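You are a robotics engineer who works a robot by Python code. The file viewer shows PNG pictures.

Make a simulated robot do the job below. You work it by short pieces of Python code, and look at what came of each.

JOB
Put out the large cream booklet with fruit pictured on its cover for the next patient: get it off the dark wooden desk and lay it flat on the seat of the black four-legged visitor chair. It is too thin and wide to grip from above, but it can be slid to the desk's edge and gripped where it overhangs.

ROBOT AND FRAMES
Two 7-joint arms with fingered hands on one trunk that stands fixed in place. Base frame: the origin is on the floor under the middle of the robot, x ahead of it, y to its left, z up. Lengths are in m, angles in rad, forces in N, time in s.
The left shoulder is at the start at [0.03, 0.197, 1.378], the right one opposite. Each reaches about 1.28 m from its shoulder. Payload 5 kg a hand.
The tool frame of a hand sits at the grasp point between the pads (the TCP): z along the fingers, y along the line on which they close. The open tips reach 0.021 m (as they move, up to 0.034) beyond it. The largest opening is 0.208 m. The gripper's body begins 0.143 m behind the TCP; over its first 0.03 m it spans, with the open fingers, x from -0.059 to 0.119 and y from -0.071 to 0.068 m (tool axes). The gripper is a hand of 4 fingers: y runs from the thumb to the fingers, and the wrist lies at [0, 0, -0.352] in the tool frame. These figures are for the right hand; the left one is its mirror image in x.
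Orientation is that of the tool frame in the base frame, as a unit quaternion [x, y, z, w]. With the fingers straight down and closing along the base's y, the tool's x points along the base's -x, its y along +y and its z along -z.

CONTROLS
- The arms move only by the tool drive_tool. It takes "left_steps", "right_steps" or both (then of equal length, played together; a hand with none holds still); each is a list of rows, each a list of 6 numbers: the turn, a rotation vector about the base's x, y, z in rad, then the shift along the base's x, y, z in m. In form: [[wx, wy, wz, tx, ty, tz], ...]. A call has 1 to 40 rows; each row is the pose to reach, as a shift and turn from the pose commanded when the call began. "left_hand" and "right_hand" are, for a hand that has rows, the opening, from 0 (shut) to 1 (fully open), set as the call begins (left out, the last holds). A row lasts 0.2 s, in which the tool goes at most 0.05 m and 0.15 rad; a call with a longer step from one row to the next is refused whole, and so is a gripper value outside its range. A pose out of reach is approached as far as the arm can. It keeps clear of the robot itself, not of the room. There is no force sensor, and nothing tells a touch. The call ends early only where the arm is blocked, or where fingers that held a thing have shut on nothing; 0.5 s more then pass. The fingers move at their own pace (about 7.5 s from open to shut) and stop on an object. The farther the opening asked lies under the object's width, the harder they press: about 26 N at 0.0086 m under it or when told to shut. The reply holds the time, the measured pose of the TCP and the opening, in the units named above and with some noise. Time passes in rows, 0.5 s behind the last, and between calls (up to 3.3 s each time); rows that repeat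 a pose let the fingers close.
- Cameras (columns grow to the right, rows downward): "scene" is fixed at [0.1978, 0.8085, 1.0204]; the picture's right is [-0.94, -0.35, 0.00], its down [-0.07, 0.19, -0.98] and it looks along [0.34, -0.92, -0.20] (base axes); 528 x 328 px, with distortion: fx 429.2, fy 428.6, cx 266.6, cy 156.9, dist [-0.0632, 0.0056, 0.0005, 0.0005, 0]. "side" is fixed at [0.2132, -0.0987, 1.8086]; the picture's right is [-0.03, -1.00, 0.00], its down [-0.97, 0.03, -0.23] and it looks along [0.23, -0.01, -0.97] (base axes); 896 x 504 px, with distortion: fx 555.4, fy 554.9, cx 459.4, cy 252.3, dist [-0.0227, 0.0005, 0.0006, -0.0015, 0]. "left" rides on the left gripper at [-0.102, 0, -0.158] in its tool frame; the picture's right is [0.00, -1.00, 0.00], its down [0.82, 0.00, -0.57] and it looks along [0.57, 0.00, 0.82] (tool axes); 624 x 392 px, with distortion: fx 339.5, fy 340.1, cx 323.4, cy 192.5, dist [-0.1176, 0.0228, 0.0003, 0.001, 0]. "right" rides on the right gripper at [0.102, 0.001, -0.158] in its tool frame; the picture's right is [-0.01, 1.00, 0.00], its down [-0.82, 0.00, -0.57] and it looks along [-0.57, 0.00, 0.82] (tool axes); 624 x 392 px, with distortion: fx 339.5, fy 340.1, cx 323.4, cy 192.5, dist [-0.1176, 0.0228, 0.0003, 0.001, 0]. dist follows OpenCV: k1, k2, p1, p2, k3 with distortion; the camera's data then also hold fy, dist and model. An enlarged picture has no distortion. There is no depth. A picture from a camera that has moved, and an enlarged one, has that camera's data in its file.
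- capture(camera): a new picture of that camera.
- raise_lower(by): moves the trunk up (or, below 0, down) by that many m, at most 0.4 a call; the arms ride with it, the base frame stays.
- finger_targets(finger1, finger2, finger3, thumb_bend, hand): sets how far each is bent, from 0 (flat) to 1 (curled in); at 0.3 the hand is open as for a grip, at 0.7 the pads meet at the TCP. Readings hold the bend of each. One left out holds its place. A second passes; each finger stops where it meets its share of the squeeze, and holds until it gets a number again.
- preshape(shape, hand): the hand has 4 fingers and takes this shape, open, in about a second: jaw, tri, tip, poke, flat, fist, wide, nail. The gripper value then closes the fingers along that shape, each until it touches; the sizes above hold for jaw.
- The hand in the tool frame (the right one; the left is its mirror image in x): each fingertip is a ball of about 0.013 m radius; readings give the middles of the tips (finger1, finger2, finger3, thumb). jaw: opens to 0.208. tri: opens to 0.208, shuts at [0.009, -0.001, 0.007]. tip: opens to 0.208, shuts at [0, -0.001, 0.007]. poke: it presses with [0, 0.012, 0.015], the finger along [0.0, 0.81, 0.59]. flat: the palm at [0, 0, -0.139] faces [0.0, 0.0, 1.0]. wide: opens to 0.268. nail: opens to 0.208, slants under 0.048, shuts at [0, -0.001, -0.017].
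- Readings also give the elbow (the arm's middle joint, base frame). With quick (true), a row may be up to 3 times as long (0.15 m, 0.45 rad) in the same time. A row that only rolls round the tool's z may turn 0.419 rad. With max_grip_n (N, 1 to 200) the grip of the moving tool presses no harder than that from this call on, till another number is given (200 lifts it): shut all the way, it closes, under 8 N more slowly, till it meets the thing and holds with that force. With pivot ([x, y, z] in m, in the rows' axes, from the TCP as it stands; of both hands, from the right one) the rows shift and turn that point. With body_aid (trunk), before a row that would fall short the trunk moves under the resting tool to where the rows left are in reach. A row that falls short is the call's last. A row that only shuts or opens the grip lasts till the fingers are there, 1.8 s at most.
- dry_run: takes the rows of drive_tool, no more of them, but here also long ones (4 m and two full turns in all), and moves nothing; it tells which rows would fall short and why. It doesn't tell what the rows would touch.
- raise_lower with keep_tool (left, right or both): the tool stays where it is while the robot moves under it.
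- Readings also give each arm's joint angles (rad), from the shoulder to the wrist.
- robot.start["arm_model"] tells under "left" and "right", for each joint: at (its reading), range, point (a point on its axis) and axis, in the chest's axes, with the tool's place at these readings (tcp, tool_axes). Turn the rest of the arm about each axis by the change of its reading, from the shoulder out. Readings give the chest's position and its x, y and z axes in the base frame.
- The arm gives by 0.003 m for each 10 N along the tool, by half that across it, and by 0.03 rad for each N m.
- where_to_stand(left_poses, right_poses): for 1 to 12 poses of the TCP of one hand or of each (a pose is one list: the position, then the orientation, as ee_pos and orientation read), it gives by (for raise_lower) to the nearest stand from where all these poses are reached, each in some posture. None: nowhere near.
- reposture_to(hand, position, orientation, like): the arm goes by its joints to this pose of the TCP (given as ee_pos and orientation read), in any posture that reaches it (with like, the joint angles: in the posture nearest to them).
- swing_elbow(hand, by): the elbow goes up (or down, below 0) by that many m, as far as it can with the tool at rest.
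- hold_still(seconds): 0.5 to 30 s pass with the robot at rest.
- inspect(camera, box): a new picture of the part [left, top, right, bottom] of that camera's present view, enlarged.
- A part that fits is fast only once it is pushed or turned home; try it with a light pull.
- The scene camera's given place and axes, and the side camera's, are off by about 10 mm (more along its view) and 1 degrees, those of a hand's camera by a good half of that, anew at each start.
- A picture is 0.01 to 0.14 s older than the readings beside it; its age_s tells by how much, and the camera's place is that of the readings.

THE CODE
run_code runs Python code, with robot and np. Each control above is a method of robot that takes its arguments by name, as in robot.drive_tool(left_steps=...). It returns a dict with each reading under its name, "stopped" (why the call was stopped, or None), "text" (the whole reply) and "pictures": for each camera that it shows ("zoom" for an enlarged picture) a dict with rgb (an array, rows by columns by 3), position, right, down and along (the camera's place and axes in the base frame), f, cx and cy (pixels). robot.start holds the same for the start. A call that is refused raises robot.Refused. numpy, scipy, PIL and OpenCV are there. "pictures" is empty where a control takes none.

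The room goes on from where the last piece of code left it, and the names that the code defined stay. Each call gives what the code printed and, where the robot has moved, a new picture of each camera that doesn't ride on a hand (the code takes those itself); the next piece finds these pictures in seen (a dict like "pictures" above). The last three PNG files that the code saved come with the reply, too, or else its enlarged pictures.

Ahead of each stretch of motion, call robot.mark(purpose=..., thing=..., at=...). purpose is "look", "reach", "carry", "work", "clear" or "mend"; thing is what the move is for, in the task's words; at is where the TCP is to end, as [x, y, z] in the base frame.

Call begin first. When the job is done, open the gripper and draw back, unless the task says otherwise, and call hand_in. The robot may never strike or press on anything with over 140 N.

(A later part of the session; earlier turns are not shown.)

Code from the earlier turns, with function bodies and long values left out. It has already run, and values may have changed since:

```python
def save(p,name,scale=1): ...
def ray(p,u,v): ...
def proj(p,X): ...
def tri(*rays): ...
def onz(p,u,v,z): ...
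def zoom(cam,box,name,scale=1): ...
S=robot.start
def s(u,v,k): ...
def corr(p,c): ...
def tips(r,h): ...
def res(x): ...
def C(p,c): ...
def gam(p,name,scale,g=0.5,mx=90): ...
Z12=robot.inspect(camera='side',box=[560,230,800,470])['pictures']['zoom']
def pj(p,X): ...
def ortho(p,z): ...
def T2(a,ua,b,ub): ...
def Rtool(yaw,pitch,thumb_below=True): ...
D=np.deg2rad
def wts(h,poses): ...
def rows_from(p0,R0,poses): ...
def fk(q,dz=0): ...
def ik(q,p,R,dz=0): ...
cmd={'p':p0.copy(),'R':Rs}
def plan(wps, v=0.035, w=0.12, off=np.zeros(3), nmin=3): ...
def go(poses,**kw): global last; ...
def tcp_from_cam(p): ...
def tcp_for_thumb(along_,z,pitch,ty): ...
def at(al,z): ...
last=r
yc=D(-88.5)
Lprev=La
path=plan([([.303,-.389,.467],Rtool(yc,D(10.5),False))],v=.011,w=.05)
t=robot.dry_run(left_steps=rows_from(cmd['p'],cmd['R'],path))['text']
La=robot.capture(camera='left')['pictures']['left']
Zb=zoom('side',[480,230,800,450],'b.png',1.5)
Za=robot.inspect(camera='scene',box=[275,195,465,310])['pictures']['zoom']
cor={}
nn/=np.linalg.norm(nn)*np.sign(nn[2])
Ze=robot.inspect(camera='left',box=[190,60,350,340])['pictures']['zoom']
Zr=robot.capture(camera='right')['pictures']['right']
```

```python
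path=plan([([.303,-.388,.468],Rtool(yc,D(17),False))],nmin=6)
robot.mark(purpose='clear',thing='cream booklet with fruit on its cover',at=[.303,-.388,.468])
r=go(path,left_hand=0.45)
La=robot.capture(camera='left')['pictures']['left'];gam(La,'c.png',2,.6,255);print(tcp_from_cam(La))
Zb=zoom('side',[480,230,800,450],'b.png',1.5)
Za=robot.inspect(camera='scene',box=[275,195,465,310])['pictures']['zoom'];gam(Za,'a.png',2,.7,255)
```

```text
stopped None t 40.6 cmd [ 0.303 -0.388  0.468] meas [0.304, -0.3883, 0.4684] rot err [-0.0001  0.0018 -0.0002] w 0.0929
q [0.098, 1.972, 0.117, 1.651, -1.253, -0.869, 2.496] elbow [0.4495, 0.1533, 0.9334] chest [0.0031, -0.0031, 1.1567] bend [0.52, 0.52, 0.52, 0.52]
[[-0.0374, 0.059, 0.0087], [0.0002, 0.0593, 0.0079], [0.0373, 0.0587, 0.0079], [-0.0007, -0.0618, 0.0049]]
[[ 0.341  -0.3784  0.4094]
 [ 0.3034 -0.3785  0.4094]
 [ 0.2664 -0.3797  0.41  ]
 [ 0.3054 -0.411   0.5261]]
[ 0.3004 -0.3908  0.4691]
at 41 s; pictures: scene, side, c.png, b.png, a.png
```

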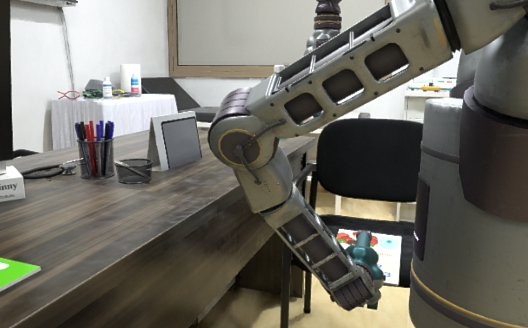

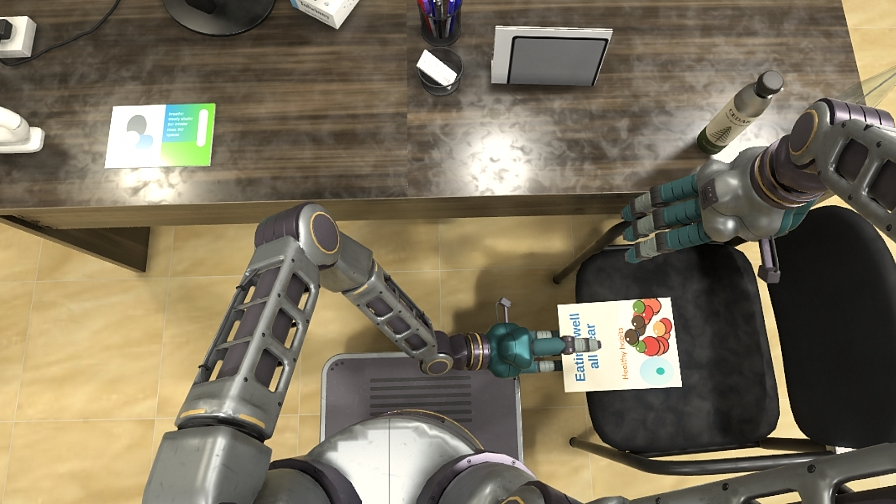

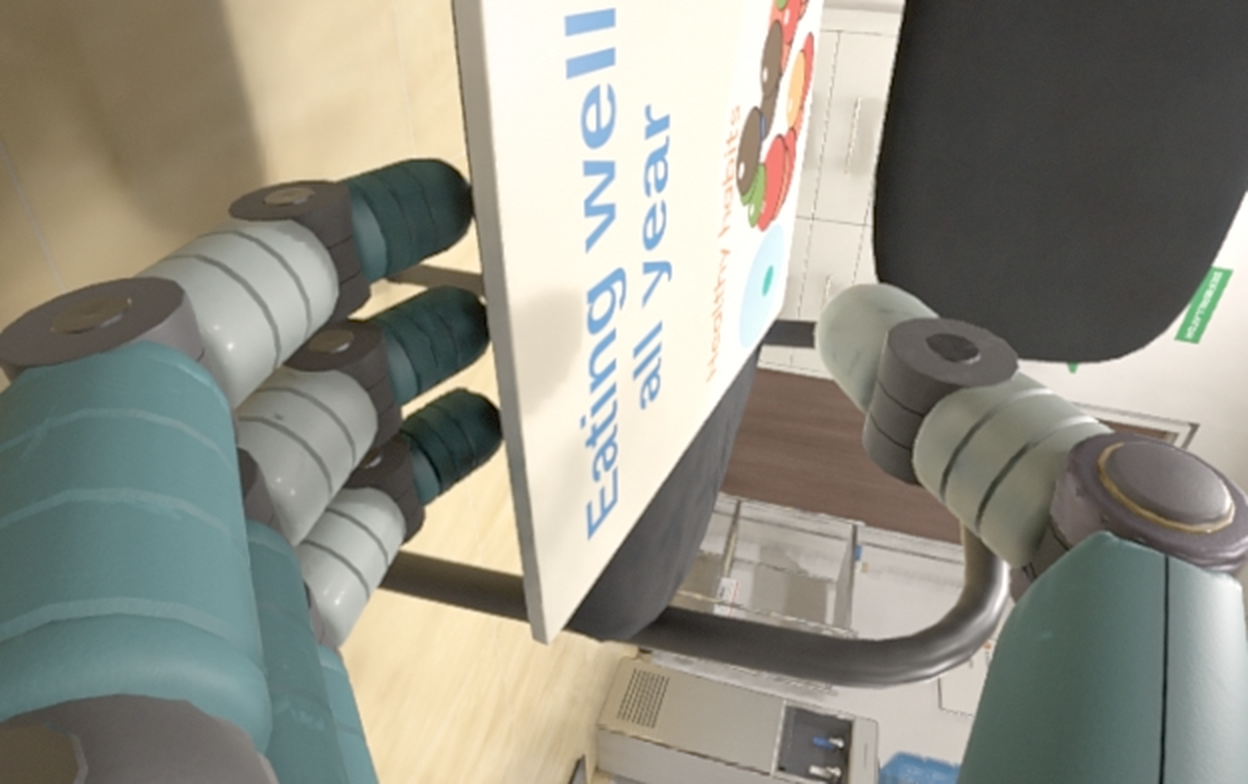

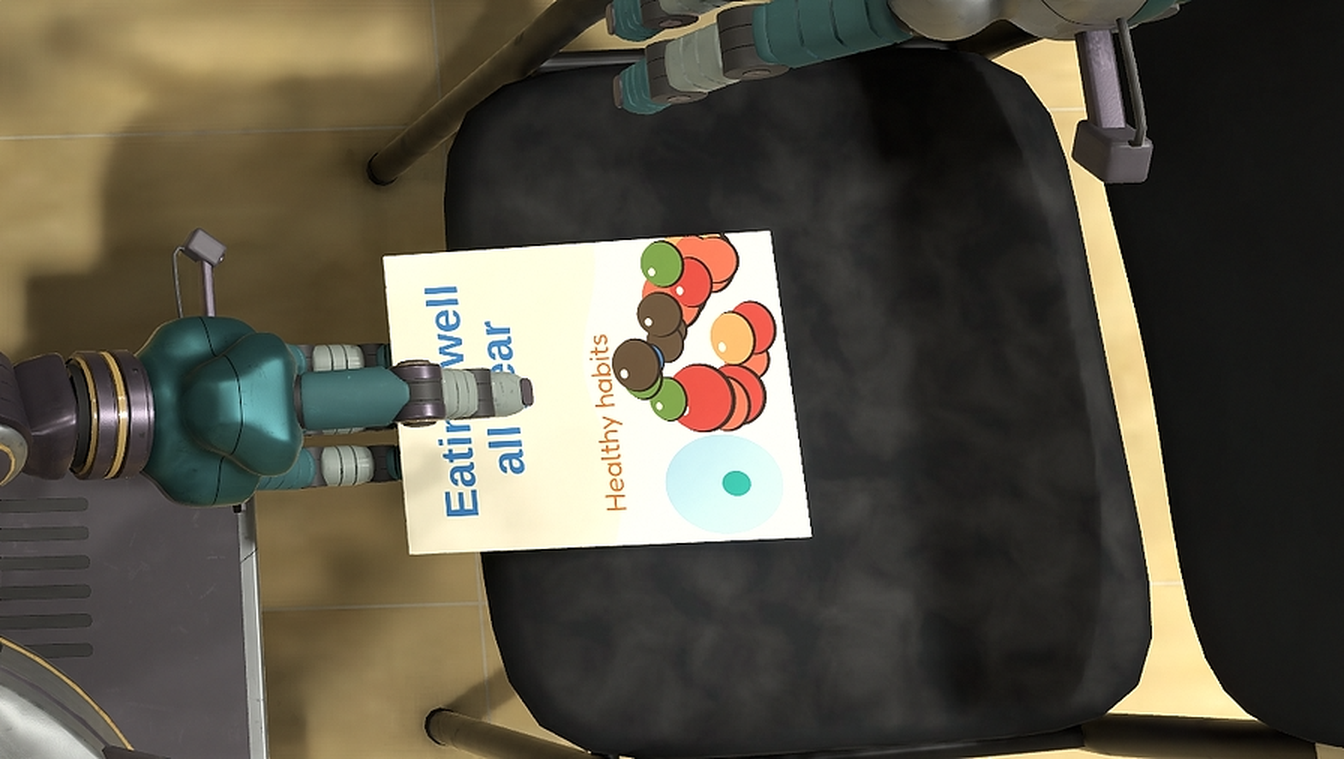

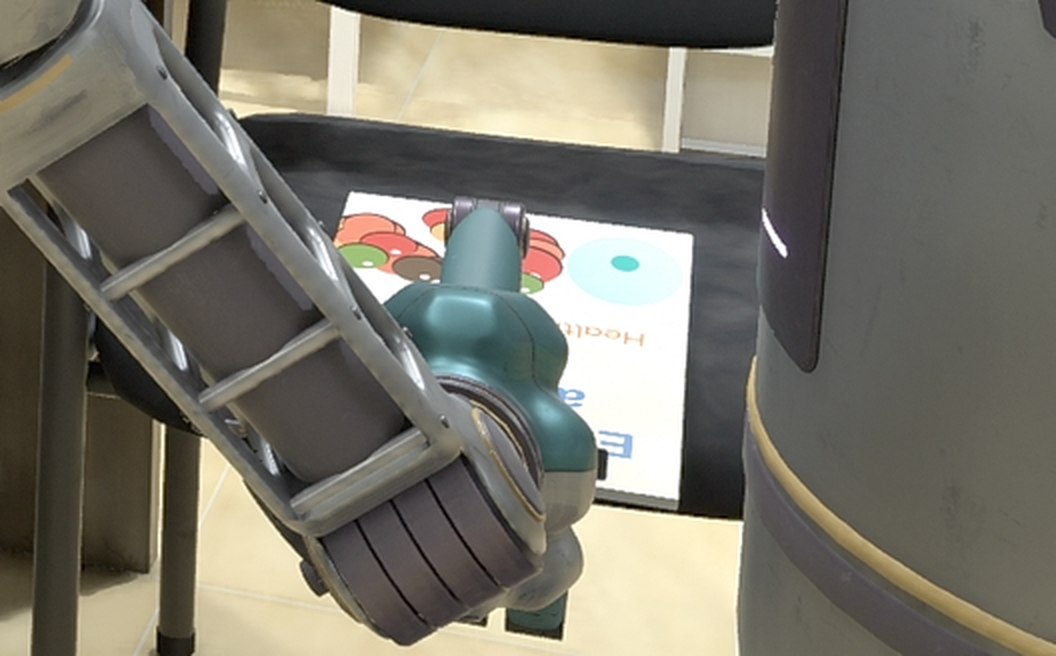

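```python
Xb,e=tri(ray(C(Lprev,'left'),*s(76,226,1.6)),ray(C(Z12,'side'),*s(170,559,2)));print('base top',Xb,e[0])
th=np.array([0,-.0618,.0055]);Rp=Rtool(yc,D(58),False)
path=plan([([.304,-.347,.492],Rtool(yc,D(42),False)),([.3035,-.328,.444],Rp)],off=th,v=.025,w=.11)
for p,R in path: print(p,p+R.apply(th),p+R.apply([0,.059,.008]),p+R.apply([0,.075,-.025]))
fin=np.array([.3075,-.476,.478])-Rp.apply(th)
t=robot.dry_run(left_steps=rows_from(cmd['p'],cmd['R'],path+[(fin,Rp)]))['text'];print(t)
if t.startswith('every row') and Xb[2]<.33:
    robot.mark(purpose='reach',thing='cream booklet with fruit on its cover',at=[float(a) for a in path[-1][0]])
    r=go(path)
    La=robot.capture(camera='left')['pictures']['left'];gam(La,'c.png',2,.6,255);print(tcp_from_cam(La))
    Zb=zoom('side',[480,230,800,450],'b.png',1.5)
    Za=robot.inspect(camera='scene',box=[275,205,465,328])['pictures']['zoom'];gam(Za,'a.png',2,.7,255)
```

```text
base top [ 0.2774 -0.2408  0.286 ] 0.002564242286654147
[ 0.303  -0.3795  0.468 ] [ 0.3037 -0.4048  0.5246] [ 0.3027 -0.3679  0.4096] [ 0.3018 -0.3315  0.4052]
[ 0.3031 -0.3632  0.4669] [ 0.3038 -0.3923  0.5217] [ 0.3026 -0.3477  0.4094] [ 0.3017 -0.3111  0.4075]
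[ 0.303  -0.341   0.4632] [ 0.3039 -0.3755  0.5148] [ 0.3025 -0.3197  0.4077] [ 0.3015 -0.2831  0.4095]
[ 0.3029 -0.3216  0.4578] [ 0.304  -0.3612  0.5056] [ 0.3022 -0.2947  0.4047] [ 0.3013 -0.2585  0.4103]
[ 0.3028 -0.3053  0.4515] [ 0.304  -0.3496  0.495 ] [ 0.302  -0.2732  0.4014] [ 0.3011 -0.2377  0.4106]
[ 0.3027 -0.2921  0.4435] [ 0.304  -0.3405  0.4822] [ 0.3017 -0.255   0.3969] [ 0.3008 -0.2206  0.4097]
[ 0.3024 -0.281   0.431 ] [ 0.3038 -0.3331  0.4646] [ 0.3013 -0.2393  0.3885] [ 0.3005 -0.2065  0.4047]
[ 0.3022 -0.2751  0.4211] [ 0.3036 -0.3294  0.4511] [ 0.301  -0.2306  0.3815] [ 0.3002 -0.199   0.4   ]
[ 0.3021 -0.2727  0.4159] [ 0.3035 -0.328   0.444 ] [ 0.3009 -0.2269  0.3779] [ 0.3    -0.1959  0.3974]
every row is in reach
left fingertips at the last pose, as now bent (base frame): [[0.342, -0.375, 0.412], [0.305, -0.376, 0.412], [0.268, -0.377, 0.412], [0.308, -0.477, 0.479]]
stopped None t 42.8 cmd [ 0.3021 -0.2727  0.4159] meas [0.3014, -0.2728, 0.4153] rot err [-0.0008 -0.0025  0.0016] w 0.093
q [-0.346, 1.703, 0.033, 1.958, -0.276, -0.627, 2.166] elbow [0.469, 0.0089, 1.1119] chest [0.004, -0.0031, 1.1567] bend [0.52, 0.52, 0.52, 0.52]
[[-0.0367, 0.0608, 0.0082], [0.0002, 0.0593, 0.0079], [0.0375, 0.0597, 0.0086], [-0.0007, -0.0618, 0.0049]]
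[[ 0.3369 -0.2246  0.3762]
 [ 0.3    -0.2268  0.3771]
 [ 0.2627 -0.2278  0.3762]
 [ 0.3036 -0.3277  0.4439]]
[ 0.2996 -0.2746  0.4162]
at 43 s; pictures: scene, side, c.png, b.png, a.png
```

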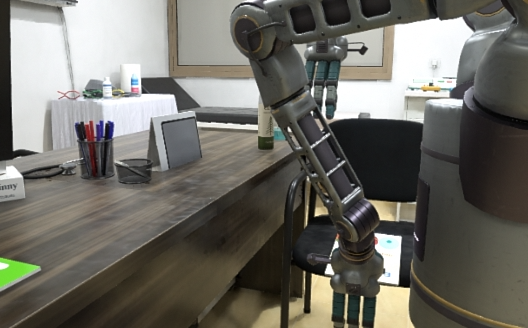

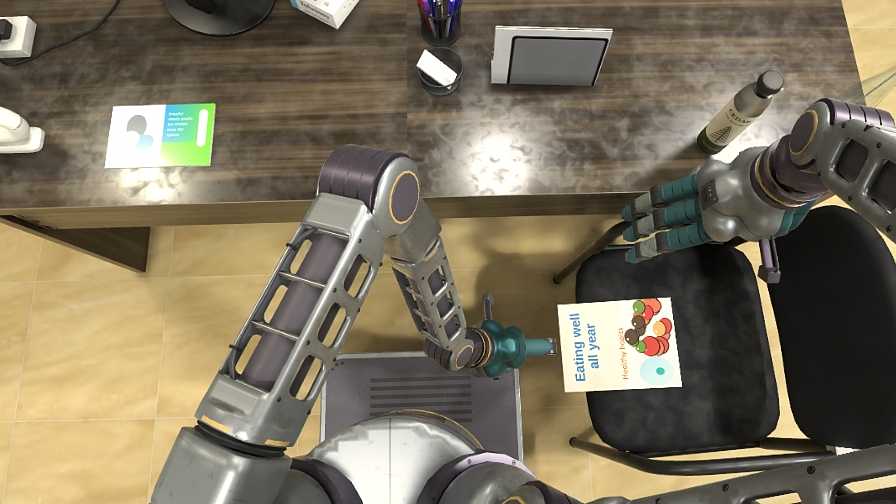

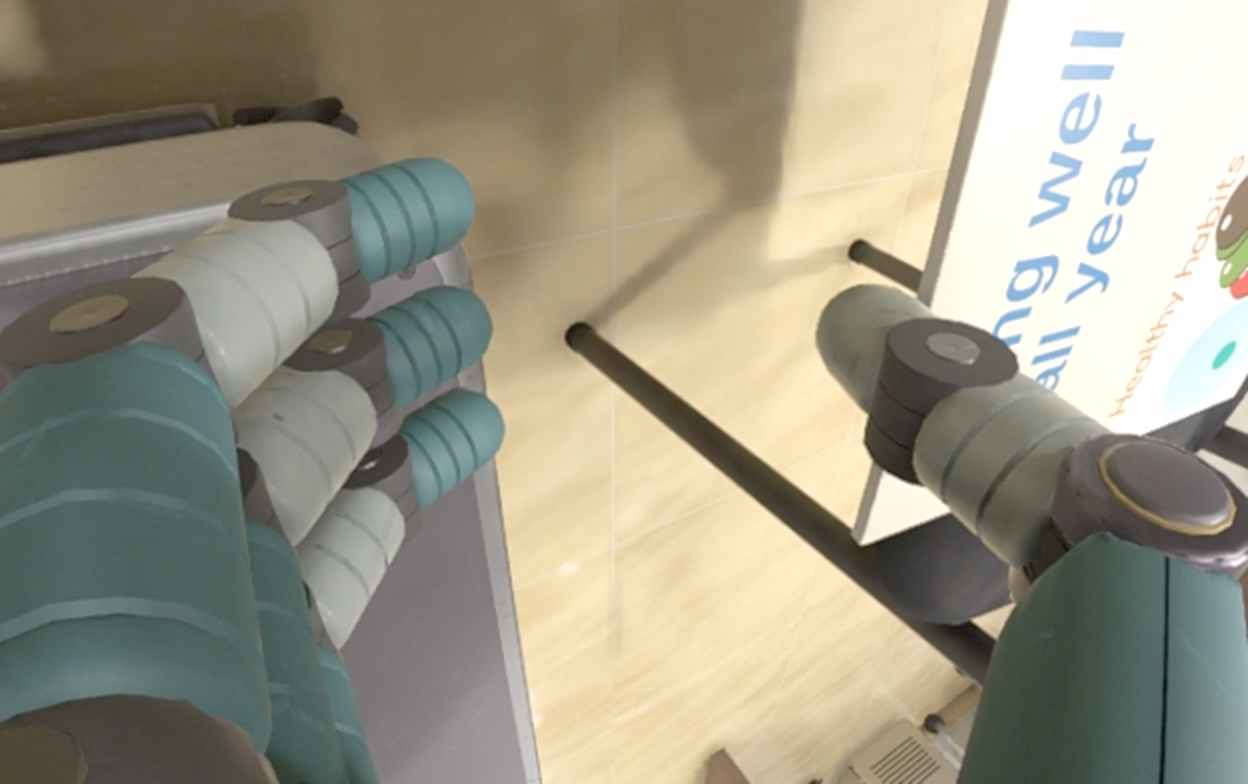

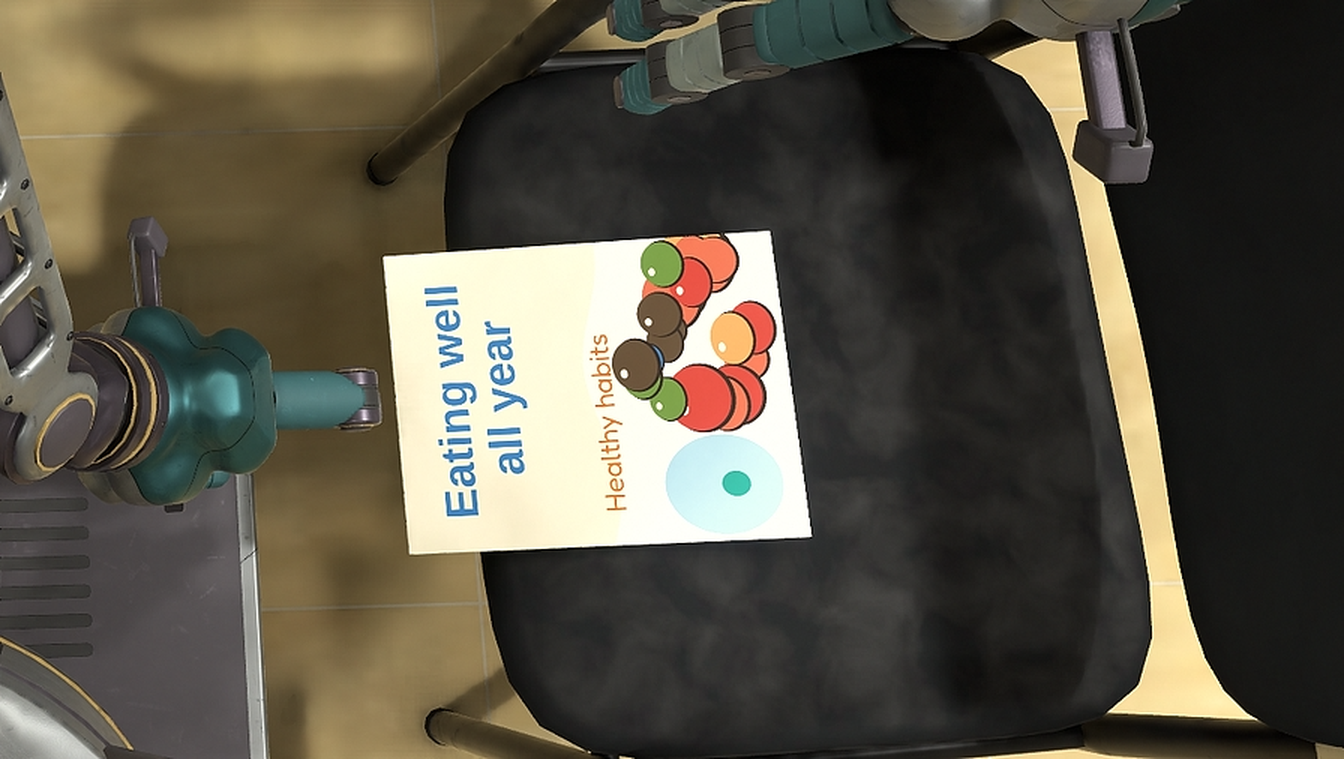

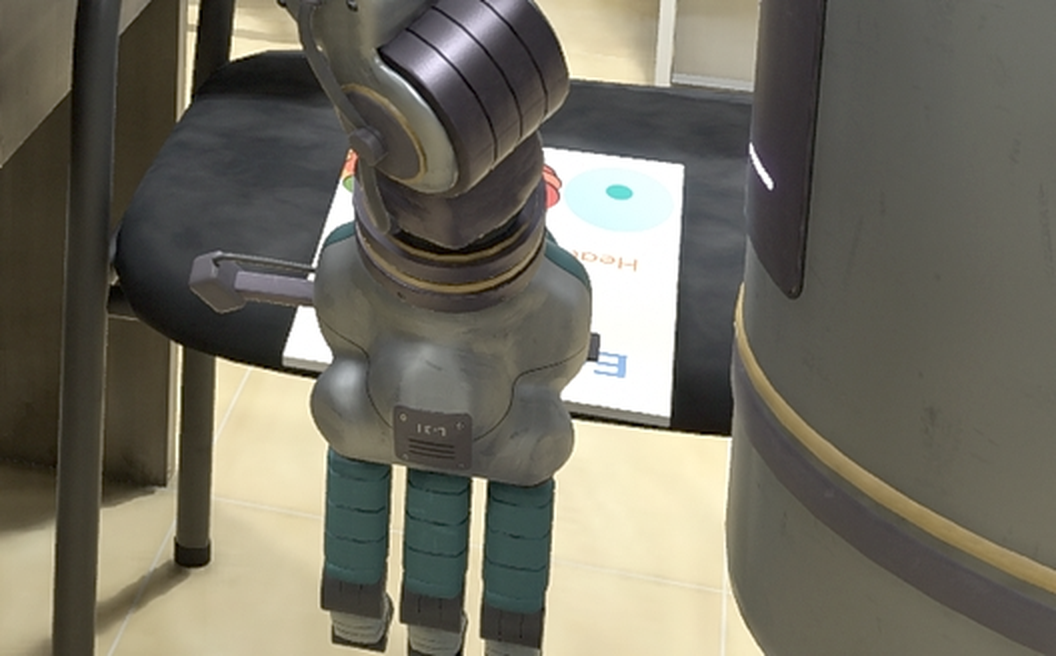

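```python
path=plan([([.3045,-.345,.443],Rp),([.3052,-.37,.451],Rp),([.3058,-.395,.461],Rp),([.3063,-.42,.469],Rp),([.3073,-.476,.477],Rp)],off=th,v=.014)
robot.mark(purpose='work',thing='cream booklet with fruit on its cover',at=[float(a) for a in path[-1][0]])
r=go(path)
La=robot.capture(camera='left')['pictures']['left'];gam(La,'c.png',2,.6,255);print(tcp_from_cam(La))
Zb=zoom('side',[480,230,800,450],'b.png',1.5)
Za=robot.inspect(camera='scene',box=[275,195,465,310])['pictures']['zoom'];gam(Za,'a.png',2,.7,255)
```

```text
stopped None t 45.9 cmd [ 0.3059 -0.4207  0.4489] meas [0.3075, -0.4209, 0.4487] rot err [ 0.0011 -0.0011 -0.0009] w 0.0931
q [-0.595, 1.695, 0.14, 1.77, -0.061, -0.454, 2.22] elbow [0.4139, -0.0891, 1.154] chest [0.0025, -0.0027, 1.1566] bend [0.52, 0.52, 0.52, 0.52]
[[-0.0367, 0.0608, 0.0082], [0.0002, 0.0593, 0.0079], [0.0375, 0.0597, 0.0086], [0.0011, -0.0616, 0.0061]]
[[ 0.343  -0.3727  0.4096]
 [ 0.3062 -0.3748  0.4106]
 [ 0.2689 -0.3757  0.4098]
 [ 0.3078 -0.4764  0.4761]]
[ 0.3058 -0.4236  0.4488]
at 46 s; pictures: scene, side, c.png, b.png, a.png
```

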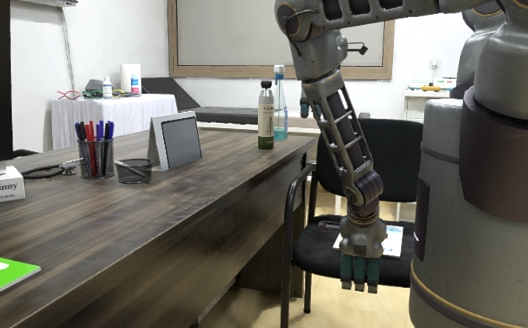

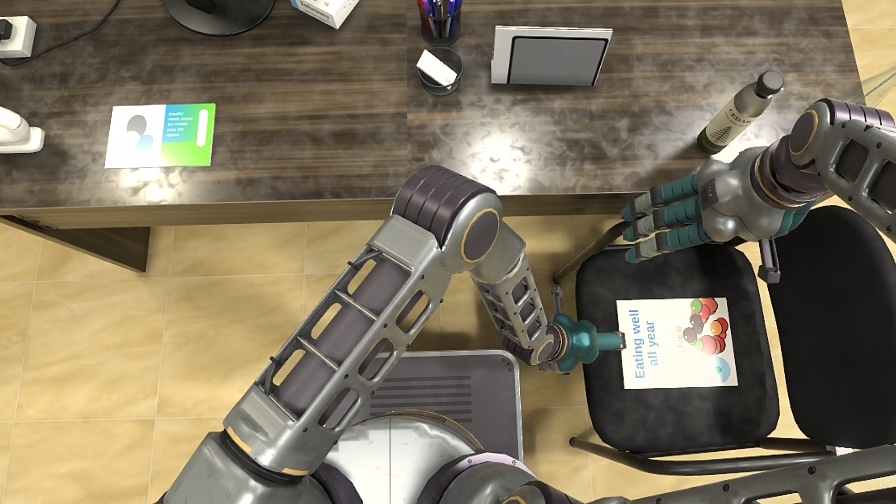

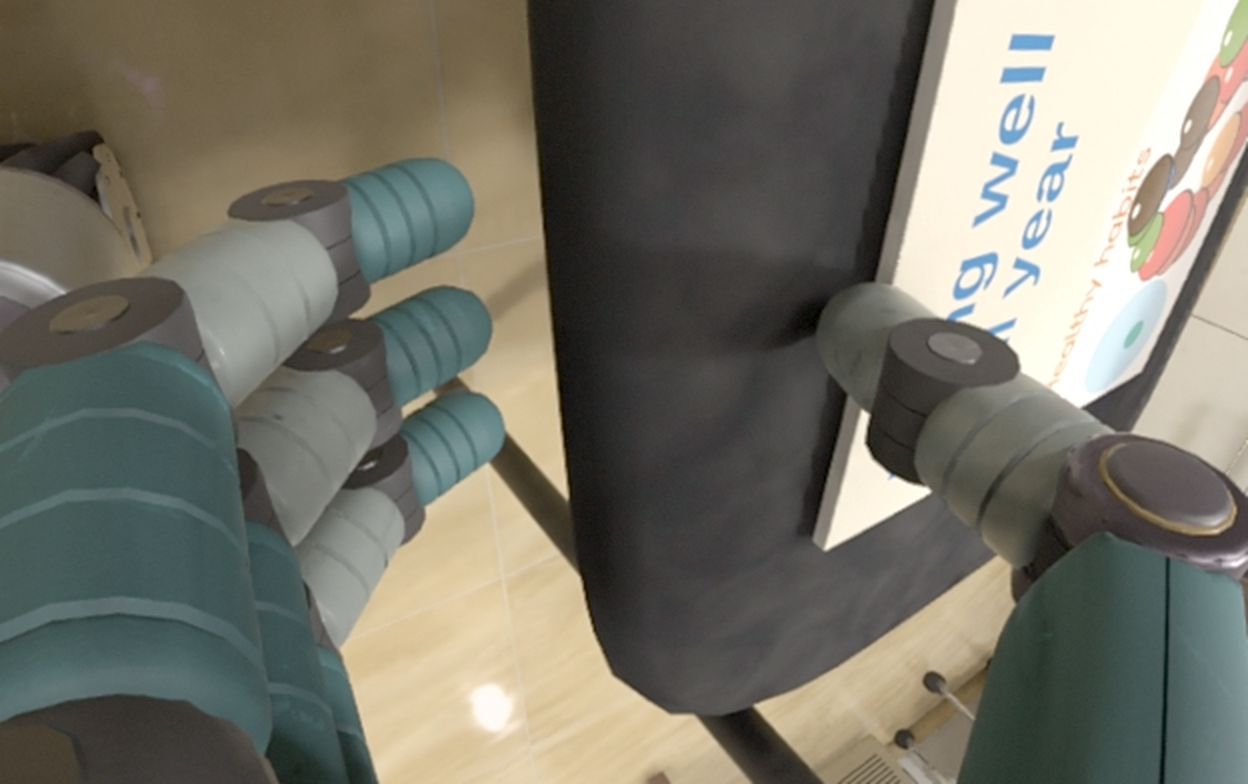

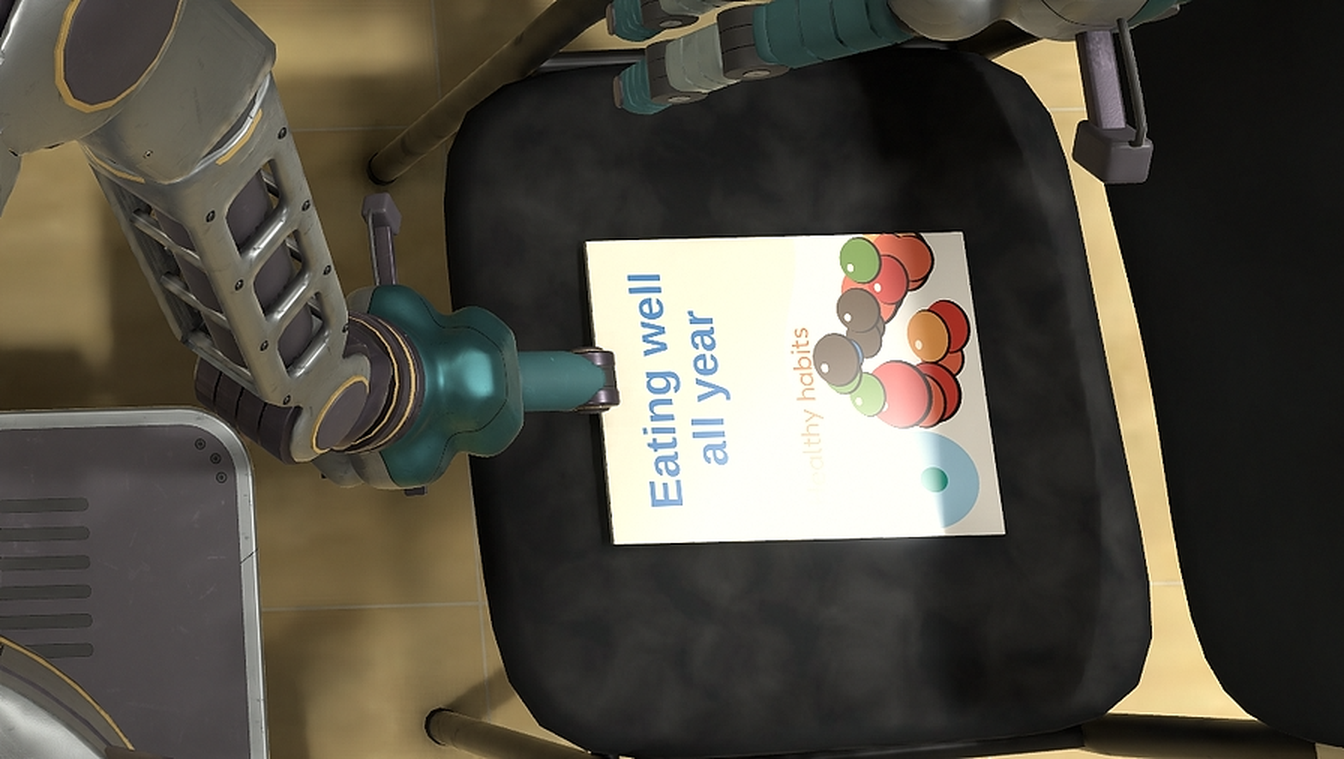

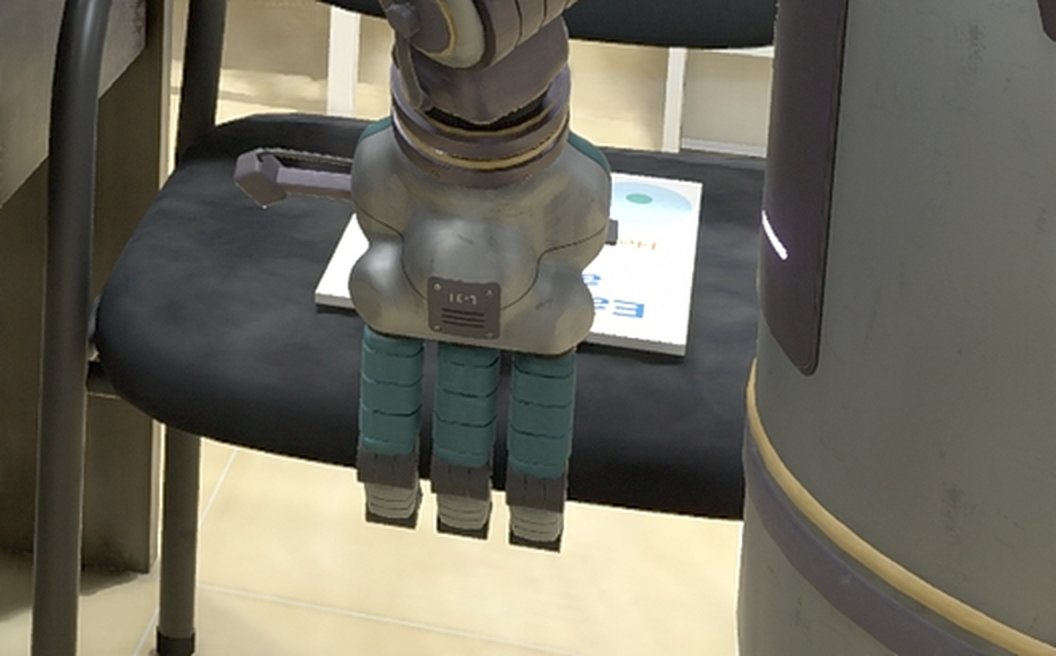

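```python
path=plan([(cmd['p']+[0,.05,.022],Rp),([.32,-.22,.58],Rtool(yc,D(50),False))],v=.028)
t=robot.dry_run(left_steps=rows_from(cmd['p'],cmd['R'],path))['text'];print(t)
if t.startswith('every row'):
    robot.mark(purpose='clear',thing='cream booklet with fruit on its cover',at=[float(a) for a in path[-1][0]])
    r=go(path,left_hand=1.0)
    Zb=zoom('side',[480,230,800,450],'b.png',1.5)
    Za=robot.inspect(camera='scene',box=[275,195,465,310])['pictures']['zoom'];gam(Za,'a.png',2,.7,255)
    now=robot.capture(camera='side')['pictures']['side']
    save({'rgb':(np.asarray(now['rgb']).astype(float)+np.asarray(S['pictures']['side']['rgb']))/2},'c.png',1.6)
```

```text
every row is in reach
left fingertips at the last pose, as now bent (base frame): [[0.356, -0.179, 0.536], [0.319, -0.181, 0.536], [0.282, -0.181, 0.536], [0.321, -0.272, 0.615]]
stopped None t 48.4 cmd [ 0.32 -0.22  0.58] meas [0.3183, -0.2199, 0.5773] rot err [ 0.0021 -0.0005  0.0017] w 0.2079
q [-0.171, 1.384, 0.056, 2.295, -0.464, -0.677, 2.157] elbow [0.5003, 0.1317, 1.23] chest [0.0041, -0.0012, 1.1572] bend [0.3, 0.3, 0.3, 0.3]
[[-0.0359, 0.1165, 0.0078], [0.0005, 0.1174, 0.0093], [0.0367, 0.1166, 0.008], [0.0007, -0.1206, 0.0058]]
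[[ 0.3519 -0.1345  0.4966]
 [ 0.3155 -0.1358  0.4949]
 [ 0.2793 -0.1366  0.4964]
 [ 0.3202 -0.3162  0.6502]]
at 48 s; pictures: scene, side, b.png, a.png, c.png
```

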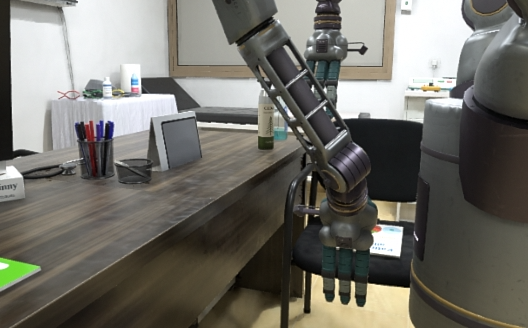

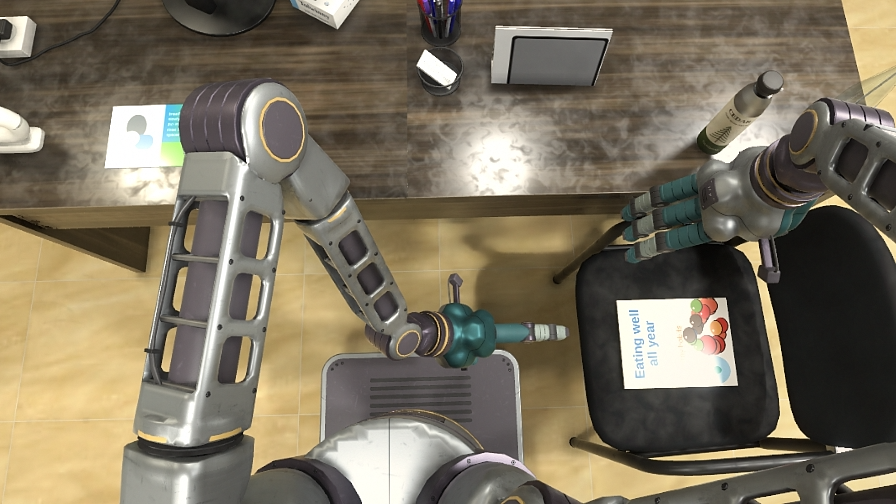

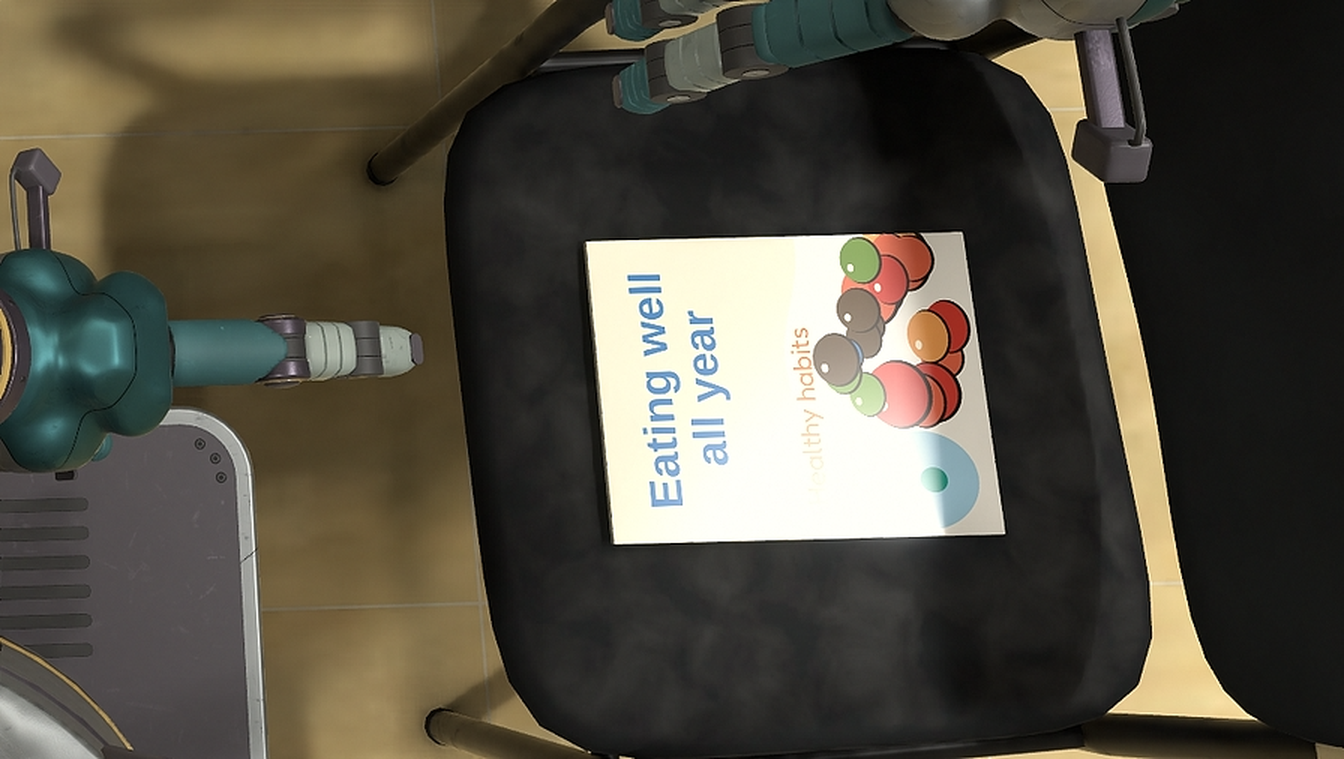

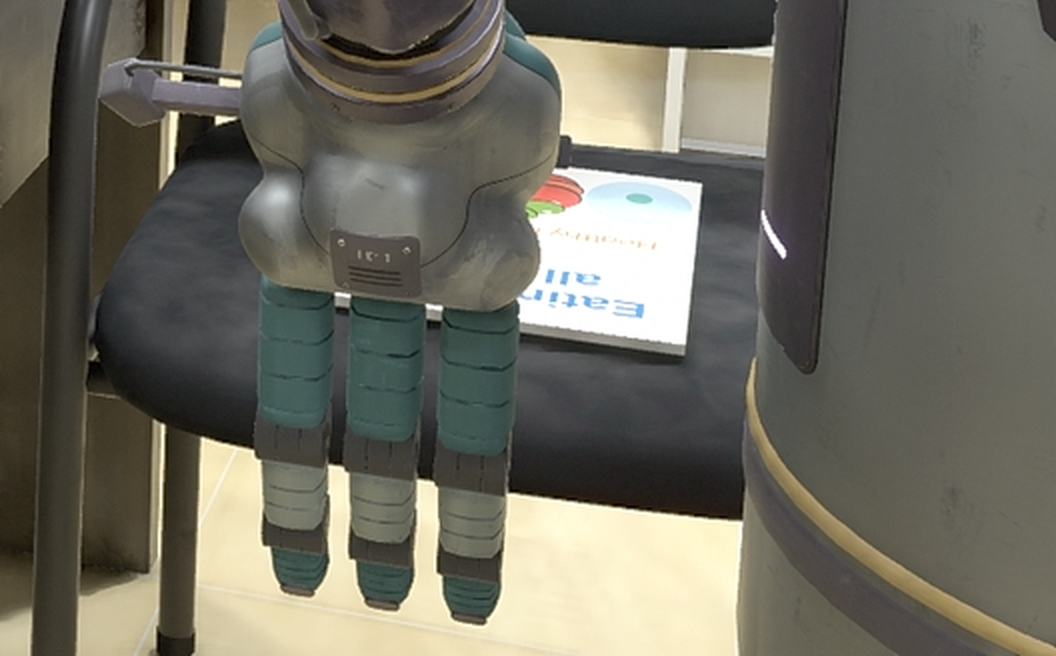

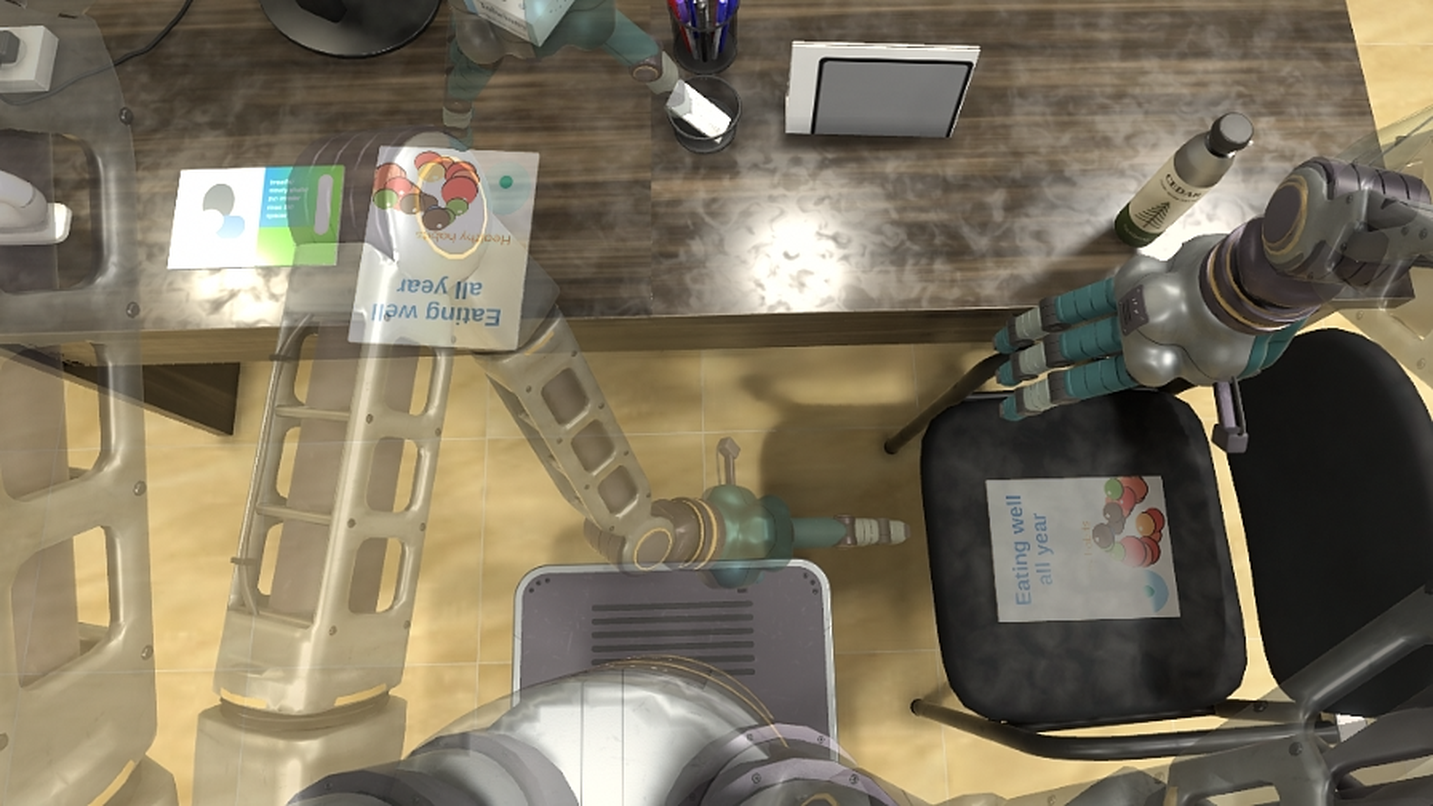

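```python
for n,a,b in [('NR',(685,347),(615,544)),('FR',(702,182),(1005,533)),('NL',(316,293),(587,241))]:
    X,e=tri(ray(C(Za,'scene'),*s(*a,2)),ray(C(Zb,'side'),*s(*b,1.5)));print(n,X,e[0])
```

```text
NR [ 0.2025 -0.4963  0.4686] 0.0010720178944791999
FR [ 0.202  -0.7644  0.473 ] 0.0010235434392599945
NL [ 0.4127 -0.4972  0.4694] 0.0006367658674742799
at 48 s; pictures: none, as the robot has not moved
```

Request:
hand_in()

```text
Handed in.
```

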